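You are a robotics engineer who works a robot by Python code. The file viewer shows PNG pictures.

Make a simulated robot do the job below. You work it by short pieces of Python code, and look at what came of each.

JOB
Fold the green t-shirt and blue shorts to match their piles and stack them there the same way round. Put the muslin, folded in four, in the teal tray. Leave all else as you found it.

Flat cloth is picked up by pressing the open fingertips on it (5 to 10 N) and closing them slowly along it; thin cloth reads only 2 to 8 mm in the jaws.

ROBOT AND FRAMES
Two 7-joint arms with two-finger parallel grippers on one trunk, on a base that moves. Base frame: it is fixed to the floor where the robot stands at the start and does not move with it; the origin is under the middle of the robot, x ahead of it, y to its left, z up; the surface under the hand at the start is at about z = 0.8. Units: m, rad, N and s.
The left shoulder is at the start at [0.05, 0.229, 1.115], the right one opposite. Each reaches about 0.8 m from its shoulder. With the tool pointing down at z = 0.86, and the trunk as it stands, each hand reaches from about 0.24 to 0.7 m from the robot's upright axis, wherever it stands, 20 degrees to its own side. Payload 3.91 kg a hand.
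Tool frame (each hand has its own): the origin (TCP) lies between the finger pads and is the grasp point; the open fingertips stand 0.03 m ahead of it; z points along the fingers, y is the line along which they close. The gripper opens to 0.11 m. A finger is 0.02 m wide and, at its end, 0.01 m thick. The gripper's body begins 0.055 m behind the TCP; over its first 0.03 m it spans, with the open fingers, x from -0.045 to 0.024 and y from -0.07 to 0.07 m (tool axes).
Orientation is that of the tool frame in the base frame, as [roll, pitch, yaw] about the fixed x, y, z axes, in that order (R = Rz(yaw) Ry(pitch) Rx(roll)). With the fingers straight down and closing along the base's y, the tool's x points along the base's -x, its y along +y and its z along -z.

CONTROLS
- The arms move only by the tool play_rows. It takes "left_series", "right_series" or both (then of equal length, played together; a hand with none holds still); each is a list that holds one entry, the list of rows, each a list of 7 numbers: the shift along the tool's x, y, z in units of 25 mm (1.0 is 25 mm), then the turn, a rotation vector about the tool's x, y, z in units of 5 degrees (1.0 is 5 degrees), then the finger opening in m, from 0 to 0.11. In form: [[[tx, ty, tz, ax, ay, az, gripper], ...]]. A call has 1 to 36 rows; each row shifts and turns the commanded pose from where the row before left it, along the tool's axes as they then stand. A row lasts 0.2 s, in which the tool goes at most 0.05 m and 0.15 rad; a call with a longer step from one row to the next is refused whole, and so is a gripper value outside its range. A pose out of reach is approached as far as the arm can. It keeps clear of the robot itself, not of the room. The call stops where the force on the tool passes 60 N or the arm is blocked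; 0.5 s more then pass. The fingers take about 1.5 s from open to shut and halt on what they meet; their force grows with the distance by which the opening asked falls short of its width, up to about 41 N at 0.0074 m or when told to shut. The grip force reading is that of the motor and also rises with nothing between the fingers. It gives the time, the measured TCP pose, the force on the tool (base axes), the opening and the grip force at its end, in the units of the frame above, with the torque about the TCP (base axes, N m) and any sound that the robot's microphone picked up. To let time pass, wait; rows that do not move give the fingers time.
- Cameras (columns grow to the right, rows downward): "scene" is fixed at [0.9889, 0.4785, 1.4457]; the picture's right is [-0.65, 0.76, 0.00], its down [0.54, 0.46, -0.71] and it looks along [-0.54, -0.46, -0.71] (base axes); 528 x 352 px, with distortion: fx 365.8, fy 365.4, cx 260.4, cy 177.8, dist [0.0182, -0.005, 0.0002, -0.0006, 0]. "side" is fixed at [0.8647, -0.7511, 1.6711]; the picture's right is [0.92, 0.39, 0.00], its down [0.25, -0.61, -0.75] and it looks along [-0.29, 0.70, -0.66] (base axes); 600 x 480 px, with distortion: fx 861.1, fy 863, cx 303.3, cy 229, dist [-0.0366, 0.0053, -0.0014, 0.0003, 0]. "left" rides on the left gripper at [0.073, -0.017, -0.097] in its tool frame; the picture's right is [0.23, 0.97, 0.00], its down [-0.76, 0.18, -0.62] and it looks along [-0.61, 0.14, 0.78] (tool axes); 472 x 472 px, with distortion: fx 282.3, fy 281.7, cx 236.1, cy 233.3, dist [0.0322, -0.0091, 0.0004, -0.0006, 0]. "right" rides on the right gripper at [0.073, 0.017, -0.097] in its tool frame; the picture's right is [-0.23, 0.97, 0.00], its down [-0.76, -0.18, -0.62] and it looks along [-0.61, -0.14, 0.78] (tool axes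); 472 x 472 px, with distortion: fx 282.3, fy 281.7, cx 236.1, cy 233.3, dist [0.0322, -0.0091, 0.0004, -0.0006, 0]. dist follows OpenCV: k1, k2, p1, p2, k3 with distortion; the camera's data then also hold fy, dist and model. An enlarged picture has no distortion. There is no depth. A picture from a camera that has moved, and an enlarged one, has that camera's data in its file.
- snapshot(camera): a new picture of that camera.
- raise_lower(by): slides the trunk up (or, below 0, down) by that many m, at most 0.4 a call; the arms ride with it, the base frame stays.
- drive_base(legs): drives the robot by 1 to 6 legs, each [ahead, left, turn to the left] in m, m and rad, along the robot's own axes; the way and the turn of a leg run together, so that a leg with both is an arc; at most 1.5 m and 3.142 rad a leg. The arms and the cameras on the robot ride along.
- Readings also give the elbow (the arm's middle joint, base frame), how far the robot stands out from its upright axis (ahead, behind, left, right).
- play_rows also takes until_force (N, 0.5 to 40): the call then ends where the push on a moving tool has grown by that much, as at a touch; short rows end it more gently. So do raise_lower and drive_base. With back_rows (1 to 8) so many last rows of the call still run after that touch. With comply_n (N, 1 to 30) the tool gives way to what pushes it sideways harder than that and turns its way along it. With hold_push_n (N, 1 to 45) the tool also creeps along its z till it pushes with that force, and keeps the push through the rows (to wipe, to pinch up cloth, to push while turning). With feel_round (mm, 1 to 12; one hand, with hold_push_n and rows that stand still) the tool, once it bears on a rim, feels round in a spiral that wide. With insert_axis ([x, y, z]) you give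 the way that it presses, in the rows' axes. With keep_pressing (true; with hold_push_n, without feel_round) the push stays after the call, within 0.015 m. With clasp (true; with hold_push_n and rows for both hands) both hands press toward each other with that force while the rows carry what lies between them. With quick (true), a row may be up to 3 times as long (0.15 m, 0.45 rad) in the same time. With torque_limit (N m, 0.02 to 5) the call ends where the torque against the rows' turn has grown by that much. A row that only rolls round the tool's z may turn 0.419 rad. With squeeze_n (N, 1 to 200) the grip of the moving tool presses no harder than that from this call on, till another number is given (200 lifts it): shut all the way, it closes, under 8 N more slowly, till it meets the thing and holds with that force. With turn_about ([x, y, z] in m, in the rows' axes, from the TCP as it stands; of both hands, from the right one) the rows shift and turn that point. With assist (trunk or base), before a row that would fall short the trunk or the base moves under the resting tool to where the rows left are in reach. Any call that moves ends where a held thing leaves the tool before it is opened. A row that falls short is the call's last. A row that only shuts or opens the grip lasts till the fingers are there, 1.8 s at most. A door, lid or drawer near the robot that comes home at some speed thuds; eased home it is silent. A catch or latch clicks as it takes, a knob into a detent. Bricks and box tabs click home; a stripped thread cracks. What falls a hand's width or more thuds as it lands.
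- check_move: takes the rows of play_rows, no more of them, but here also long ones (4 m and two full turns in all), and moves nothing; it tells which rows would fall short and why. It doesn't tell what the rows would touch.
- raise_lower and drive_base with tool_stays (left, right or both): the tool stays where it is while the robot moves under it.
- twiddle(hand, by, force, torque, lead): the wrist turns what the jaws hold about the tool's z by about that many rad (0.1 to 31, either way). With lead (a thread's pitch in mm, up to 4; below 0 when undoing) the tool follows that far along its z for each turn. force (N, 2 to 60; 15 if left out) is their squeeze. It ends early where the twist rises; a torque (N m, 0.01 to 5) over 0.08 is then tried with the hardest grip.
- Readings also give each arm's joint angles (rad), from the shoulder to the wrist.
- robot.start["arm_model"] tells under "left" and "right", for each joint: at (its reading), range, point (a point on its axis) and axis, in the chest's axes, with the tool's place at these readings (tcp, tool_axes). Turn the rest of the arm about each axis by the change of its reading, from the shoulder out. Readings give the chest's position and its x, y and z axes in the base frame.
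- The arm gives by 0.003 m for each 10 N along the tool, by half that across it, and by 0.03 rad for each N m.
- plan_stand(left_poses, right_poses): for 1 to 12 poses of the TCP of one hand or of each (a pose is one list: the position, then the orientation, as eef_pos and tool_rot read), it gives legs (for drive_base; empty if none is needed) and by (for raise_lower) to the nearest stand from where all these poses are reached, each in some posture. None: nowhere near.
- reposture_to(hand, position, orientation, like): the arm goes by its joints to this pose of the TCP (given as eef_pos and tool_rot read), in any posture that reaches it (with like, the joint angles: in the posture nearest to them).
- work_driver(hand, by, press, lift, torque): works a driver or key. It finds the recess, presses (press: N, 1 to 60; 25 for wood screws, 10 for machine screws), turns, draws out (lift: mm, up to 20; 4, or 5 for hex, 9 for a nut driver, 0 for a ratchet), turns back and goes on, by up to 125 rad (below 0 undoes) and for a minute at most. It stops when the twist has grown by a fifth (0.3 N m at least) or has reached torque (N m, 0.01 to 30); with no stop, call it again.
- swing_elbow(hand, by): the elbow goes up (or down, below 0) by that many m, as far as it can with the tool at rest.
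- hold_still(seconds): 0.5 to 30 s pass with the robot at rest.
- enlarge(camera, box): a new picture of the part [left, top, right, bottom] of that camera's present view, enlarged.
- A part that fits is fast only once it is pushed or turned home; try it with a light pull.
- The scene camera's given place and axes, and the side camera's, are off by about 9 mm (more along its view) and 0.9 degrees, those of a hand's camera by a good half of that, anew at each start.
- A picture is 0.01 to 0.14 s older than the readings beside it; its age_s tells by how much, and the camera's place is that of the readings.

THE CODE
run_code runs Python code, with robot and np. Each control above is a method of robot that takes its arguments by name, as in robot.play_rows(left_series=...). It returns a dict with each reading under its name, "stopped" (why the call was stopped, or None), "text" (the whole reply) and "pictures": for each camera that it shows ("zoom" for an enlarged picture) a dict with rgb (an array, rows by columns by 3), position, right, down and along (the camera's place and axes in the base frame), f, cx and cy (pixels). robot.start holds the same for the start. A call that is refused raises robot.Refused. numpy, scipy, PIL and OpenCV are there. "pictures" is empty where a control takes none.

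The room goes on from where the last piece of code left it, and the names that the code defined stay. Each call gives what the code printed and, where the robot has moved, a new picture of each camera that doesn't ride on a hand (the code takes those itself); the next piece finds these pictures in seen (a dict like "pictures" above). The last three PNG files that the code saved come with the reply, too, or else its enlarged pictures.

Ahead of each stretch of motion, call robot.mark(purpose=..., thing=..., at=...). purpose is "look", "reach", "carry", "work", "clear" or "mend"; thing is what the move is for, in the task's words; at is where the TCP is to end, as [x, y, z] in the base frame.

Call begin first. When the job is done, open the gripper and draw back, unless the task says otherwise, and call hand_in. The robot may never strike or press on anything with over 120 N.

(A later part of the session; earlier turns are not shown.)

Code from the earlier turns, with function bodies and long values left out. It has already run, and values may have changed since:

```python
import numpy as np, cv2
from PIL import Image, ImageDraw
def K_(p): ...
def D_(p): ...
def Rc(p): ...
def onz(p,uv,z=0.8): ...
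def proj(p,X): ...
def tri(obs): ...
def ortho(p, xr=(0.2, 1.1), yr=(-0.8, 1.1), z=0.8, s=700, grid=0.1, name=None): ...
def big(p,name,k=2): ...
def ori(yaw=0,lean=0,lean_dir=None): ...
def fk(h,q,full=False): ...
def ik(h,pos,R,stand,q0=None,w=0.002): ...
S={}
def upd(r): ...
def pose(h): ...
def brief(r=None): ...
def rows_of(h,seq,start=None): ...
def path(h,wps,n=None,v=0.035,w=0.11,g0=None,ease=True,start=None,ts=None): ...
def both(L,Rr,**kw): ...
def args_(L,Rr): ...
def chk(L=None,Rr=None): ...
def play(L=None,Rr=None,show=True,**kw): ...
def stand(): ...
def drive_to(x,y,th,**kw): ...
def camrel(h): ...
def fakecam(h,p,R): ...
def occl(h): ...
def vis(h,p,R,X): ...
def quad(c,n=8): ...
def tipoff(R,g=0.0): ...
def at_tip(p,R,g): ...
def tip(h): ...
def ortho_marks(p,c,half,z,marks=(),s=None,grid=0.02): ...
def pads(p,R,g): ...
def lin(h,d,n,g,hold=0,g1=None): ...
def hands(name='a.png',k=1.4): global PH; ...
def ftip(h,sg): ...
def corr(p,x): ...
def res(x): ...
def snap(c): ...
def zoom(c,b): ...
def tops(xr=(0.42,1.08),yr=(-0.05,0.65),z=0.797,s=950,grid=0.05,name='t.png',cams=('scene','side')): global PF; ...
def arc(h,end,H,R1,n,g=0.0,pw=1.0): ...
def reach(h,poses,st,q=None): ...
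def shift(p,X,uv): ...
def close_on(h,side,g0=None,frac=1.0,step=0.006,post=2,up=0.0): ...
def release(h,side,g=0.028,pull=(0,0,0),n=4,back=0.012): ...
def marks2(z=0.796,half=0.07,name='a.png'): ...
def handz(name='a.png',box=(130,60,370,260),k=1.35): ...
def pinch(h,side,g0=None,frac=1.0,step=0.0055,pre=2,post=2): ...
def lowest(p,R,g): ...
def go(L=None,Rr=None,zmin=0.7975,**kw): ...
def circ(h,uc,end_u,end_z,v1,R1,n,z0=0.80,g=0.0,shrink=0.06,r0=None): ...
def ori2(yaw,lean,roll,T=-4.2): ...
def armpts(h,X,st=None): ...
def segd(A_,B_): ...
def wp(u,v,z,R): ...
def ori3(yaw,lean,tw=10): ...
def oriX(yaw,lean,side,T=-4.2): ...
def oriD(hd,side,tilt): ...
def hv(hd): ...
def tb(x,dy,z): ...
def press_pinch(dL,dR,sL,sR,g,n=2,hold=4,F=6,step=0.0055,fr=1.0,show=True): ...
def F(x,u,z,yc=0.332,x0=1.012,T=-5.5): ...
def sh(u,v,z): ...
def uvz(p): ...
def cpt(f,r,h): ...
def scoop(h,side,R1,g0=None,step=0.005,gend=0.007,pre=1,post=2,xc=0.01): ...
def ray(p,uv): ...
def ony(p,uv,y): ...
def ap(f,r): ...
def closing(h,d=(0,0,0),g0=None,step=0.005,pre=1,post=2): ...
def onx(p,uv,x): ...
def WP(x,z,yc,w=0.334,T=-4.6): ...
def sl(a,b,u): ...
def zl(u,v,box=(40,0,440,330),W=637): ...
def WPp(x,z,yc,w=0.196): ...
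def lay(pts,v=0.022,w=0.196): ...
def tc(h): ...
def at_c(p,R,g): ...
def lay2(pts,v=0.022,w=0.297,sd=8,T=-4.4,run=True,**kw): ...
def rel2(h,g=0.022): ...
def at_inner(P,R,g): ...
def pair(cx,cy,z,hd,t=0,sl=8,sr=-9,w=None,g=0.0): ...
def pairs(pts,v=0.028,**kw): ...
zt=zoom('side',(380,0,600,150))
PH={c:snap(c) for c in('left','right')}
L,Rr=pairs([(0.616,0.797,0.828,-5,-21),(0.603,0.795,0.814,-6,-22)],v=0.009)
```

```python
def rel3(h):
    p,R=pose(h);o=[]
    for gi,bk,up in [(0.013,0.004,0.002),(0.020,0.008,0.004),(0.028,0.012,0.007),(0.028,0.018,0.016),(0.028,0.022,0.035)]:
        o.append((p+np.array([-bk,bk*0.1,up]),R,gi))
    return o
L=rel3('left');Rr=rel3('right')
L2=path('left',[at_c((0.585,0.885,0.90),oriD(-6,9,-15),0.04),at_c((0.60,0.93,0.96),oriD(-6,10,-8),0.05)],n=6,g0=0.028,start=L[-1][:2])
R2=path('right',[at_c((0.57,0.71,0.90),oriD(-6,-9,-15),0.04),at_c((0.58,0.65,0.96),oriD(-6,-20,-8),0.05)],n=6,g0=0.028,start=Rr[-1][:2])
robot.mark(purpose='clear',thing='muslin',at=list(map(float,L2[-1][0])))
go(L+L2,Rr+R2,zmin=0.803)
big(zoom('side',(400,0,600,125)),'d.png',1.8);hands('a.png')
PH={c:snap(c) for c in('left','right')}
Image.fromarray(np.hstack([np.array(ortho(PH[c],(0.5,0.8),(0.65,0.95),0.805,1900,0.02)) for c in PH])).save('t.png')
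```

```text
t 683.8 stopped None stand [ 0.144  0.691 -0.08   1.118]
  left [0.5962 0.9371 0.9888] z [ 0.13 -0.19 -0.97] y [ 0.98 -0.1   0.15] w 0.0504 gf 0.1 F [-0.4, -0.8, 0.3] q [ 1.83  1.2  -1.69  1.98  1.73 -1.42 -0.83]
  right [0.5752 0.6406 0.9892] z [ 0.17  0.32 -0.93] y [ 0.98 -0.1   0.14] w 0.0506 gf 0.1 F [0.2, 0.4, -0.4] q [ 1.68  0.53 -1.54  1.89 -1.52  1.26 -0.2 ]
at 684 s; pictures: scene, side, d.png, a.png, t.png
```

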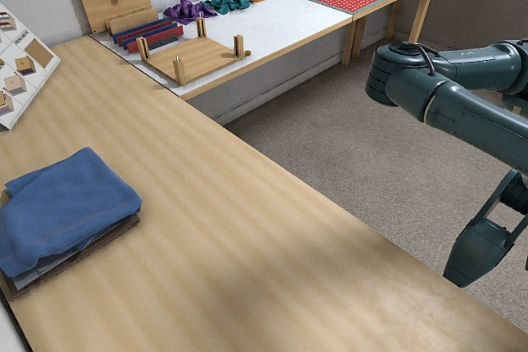

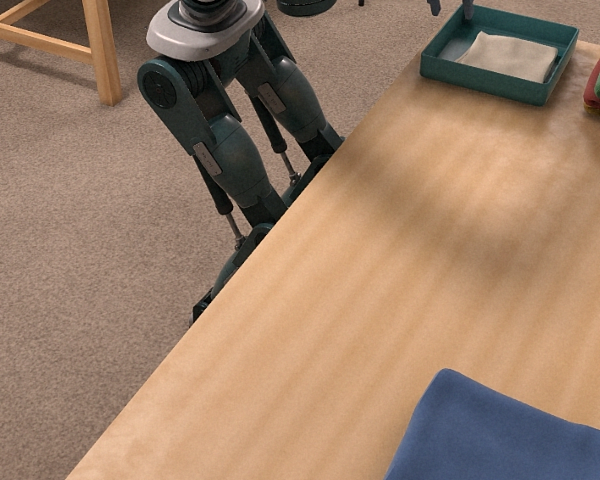

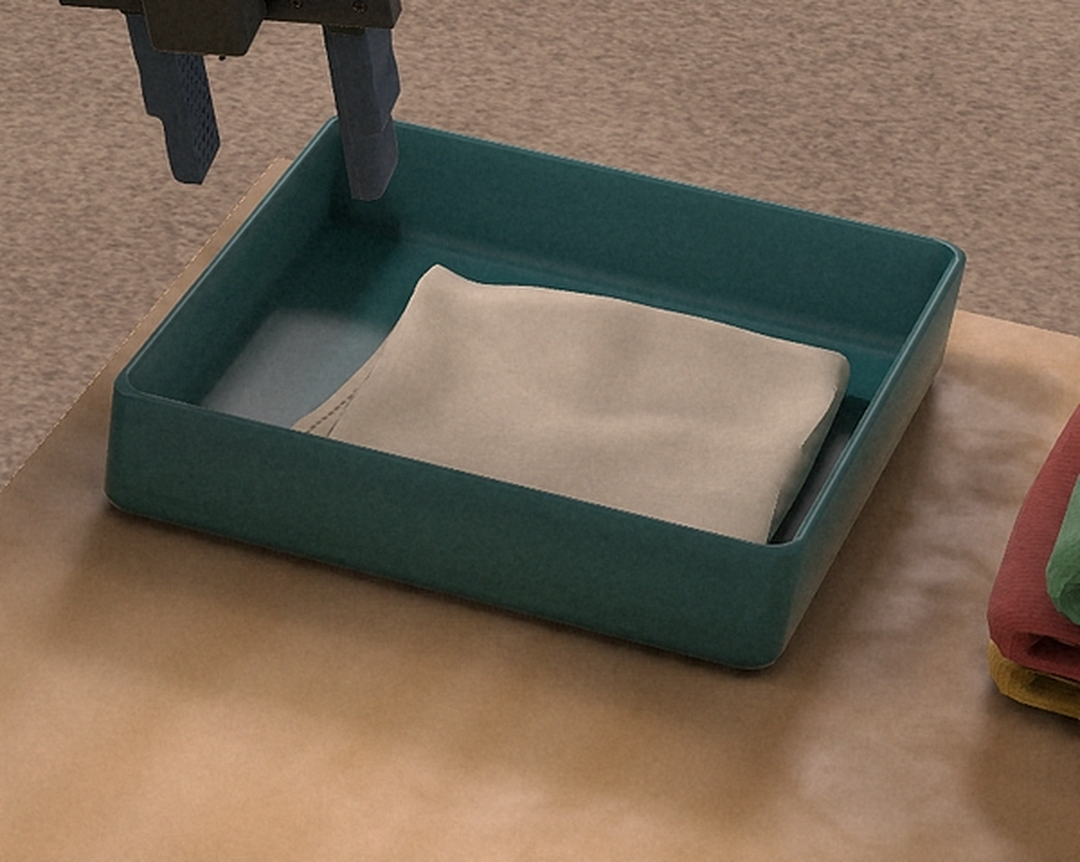

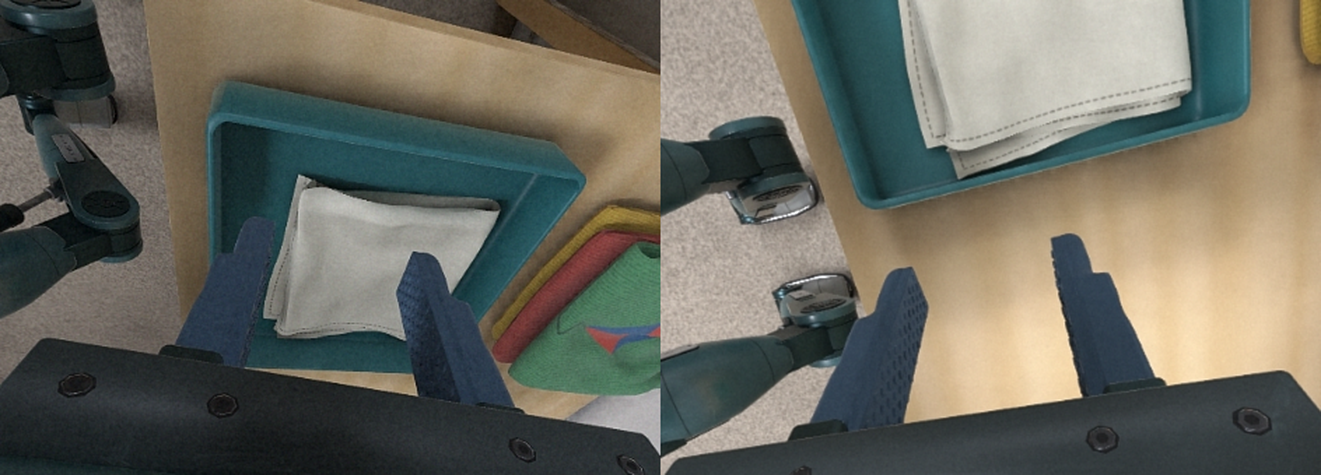

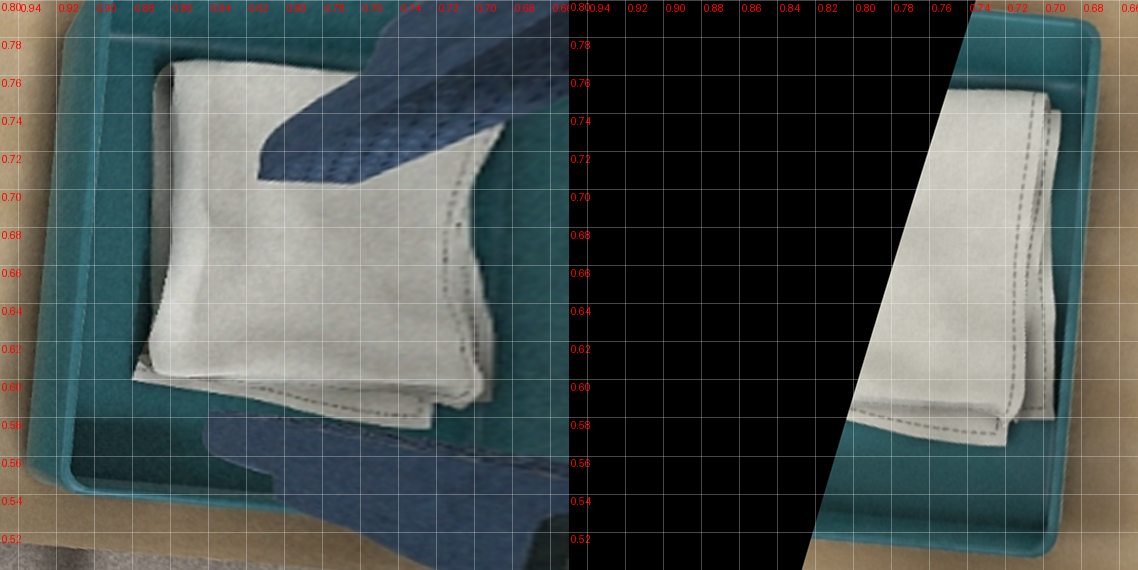

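```python
zl3=zoom('left',(170,105,370,265));big(zl3,'a.png',2)
zr3=zoom('right',(150,0,410,150));big(zr3,'b.png',2)
zl4=zoom('left',(340,120,472,310));big(zl4,'s.png',1.6)
```

```text
at 684 s; pictures: a.png, b.png, s.png
```

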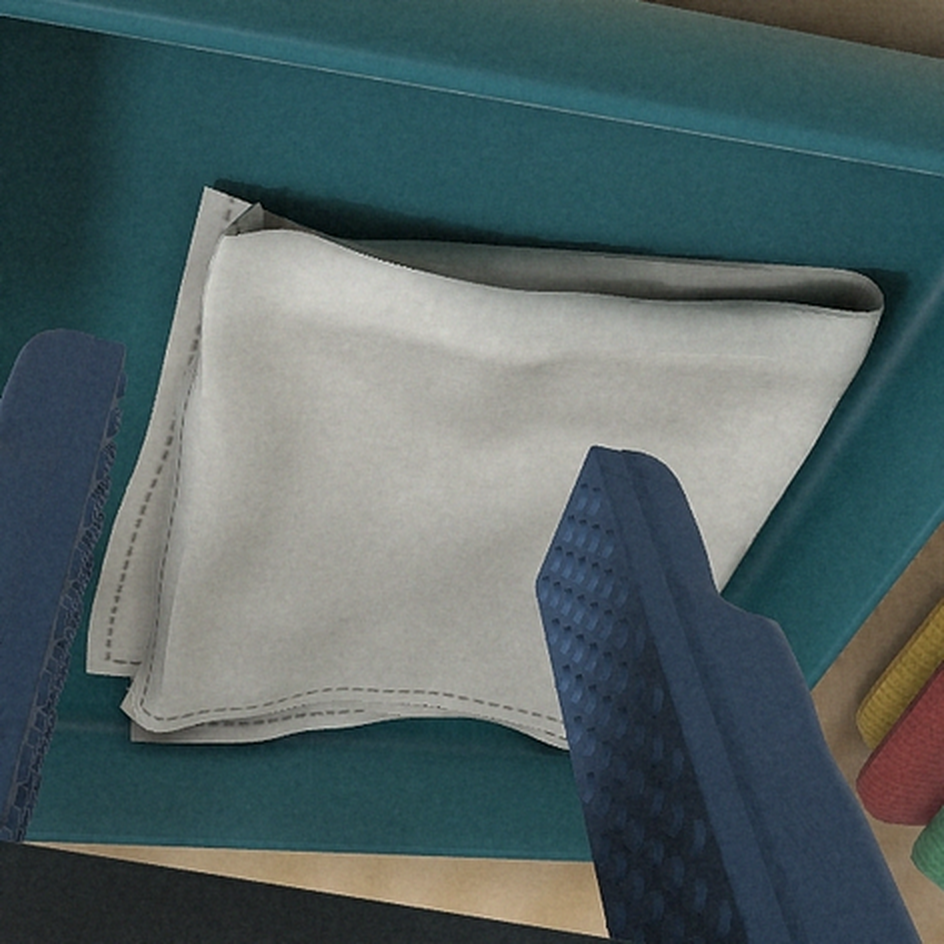

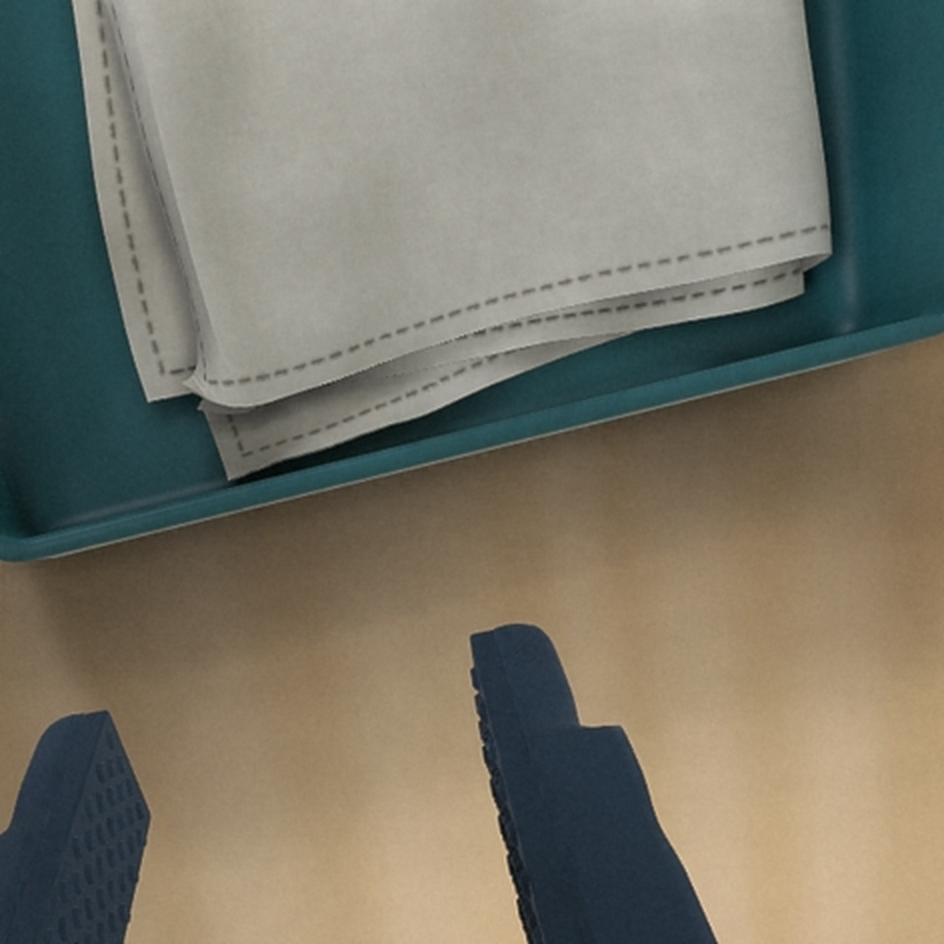

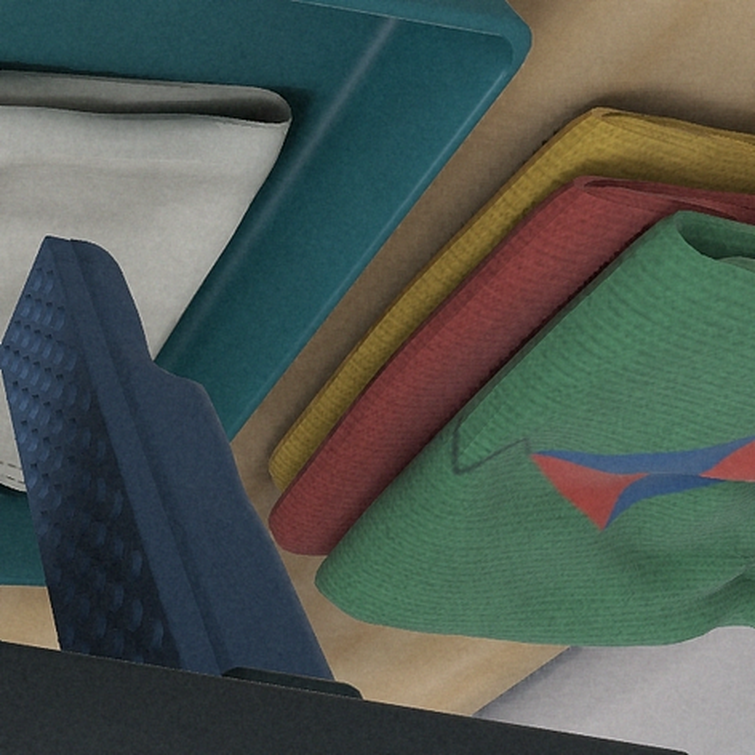

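```python
L,Rr=both([at_c((0.49,0.93,1.02),oriD(-6,10,-12),0.10)],[at_c((0.47,0.52,1.02),oriD(-6,-16,-12),0.10)],v=0.03)
robot.mark(purpose='clear',thing='muslin',at=list(map(float,L[-1][0])))
go(L,Rr)
ps=snap('scene');pd=snap('side')
s0=robot.start['pictures']
Image.fromarray(np.vstack([s0['scene']['rgb'],ps['rgb']])).resize((792,1056),Image.LANCZOS).save('s.png')
Image.fromarray(np.hstack([s0['side']['rgb'],pd['rgb']])).save('d.png')
hands('a.png');print(S['text'][-120:])
```

```text
t 686.0 stopped None stand [ 0.144  0.691 -0.08   1.119]
  left [0.4849 0.9355 1.0491] z [ 0.18 -0.19 -0.97] y [ 0.97 -0.1   0.2 ] w 0.0996 gf 0.0 F [-0.2, -0.7, 0.1] q [ 1.98  1.42 -1.52  2.36  1.88 -1.59 -0.64]
  right [0.4634 0.5126 1.0478] z [ 0.23  0.25 -0.94] y [ 0.97 -0.1   0.21] w 0.0996 gf 0.1 F [0.0, 0.3, 0.4] q [ 1.84  1.05 -1.4   2.37 -1.34  1.43 -0.21]
chest axes: [[0.9968, -0.0795, -0.0001], [0.0795, 0.9968, 0.0], [0.0001, 0.0, 1.0]]
stops so far: 2, the hardest at 80 N
at 686 s; pictures: scene, side, s.png, d.png, a.png
```

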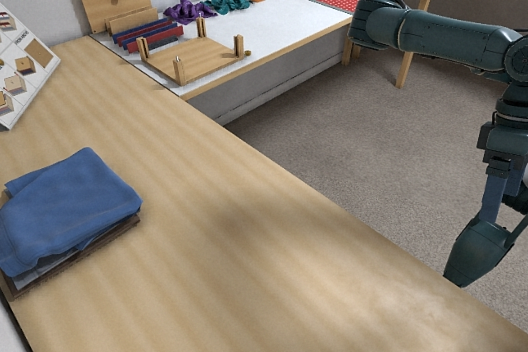

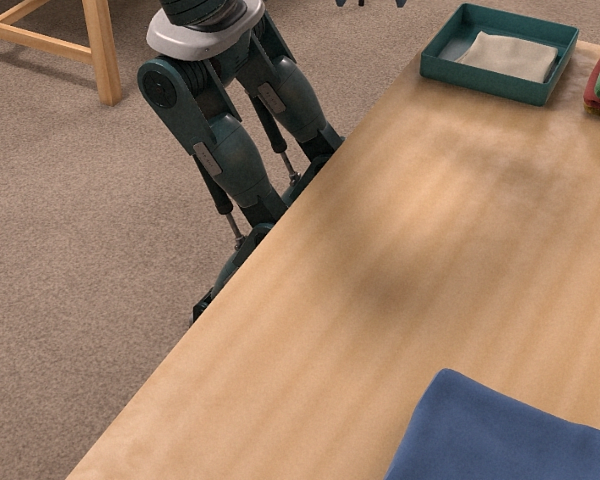

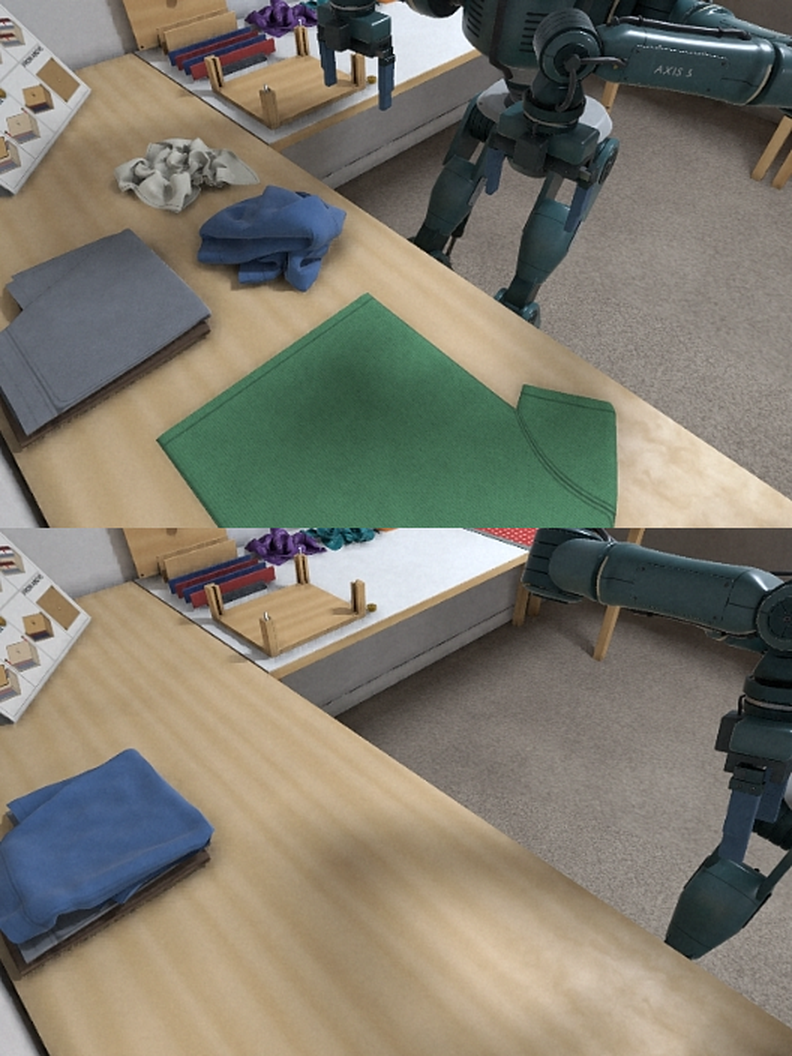

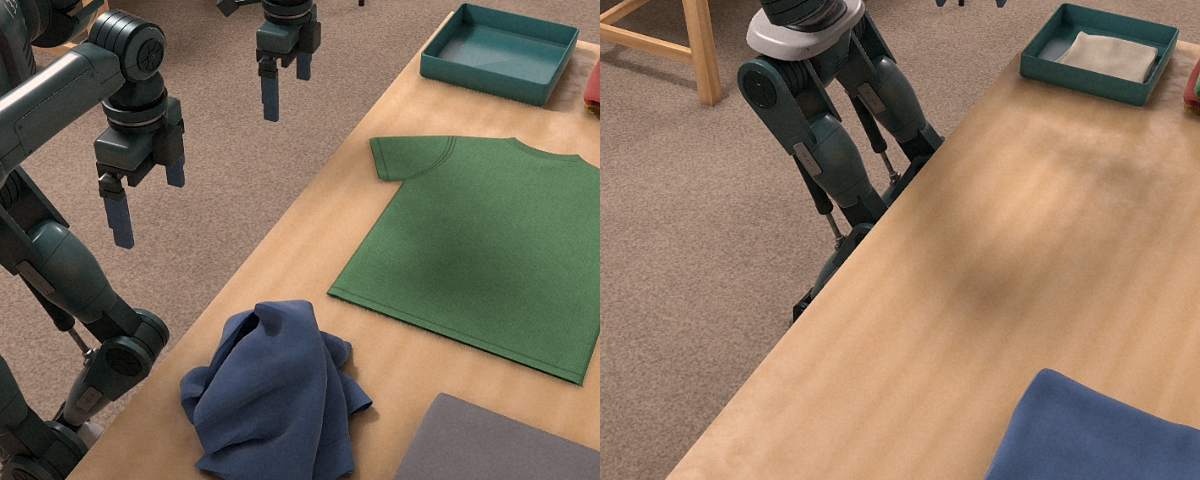

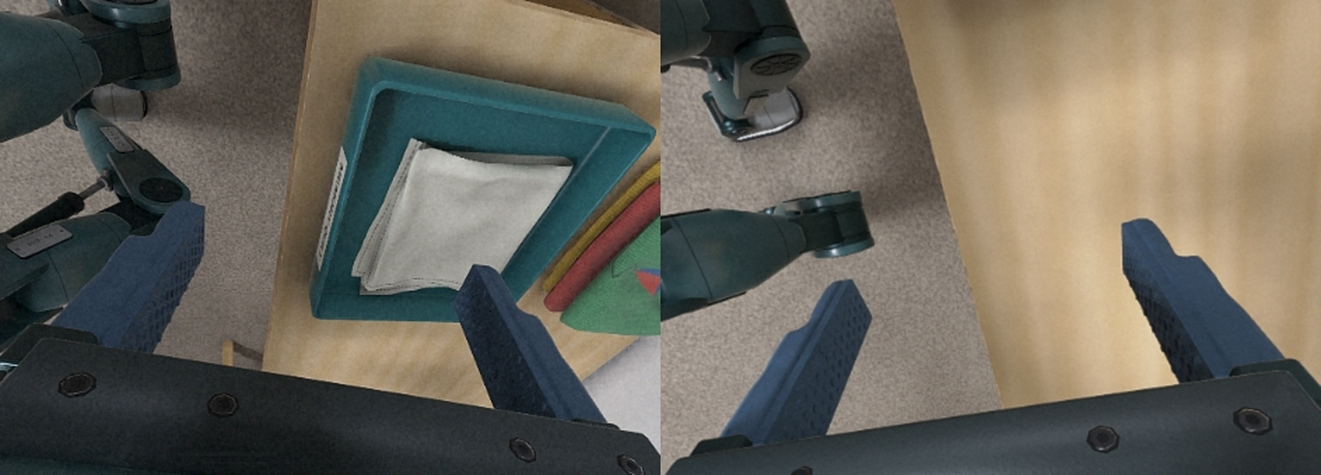

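Request:
hand_in()

```text
Handed in.
```

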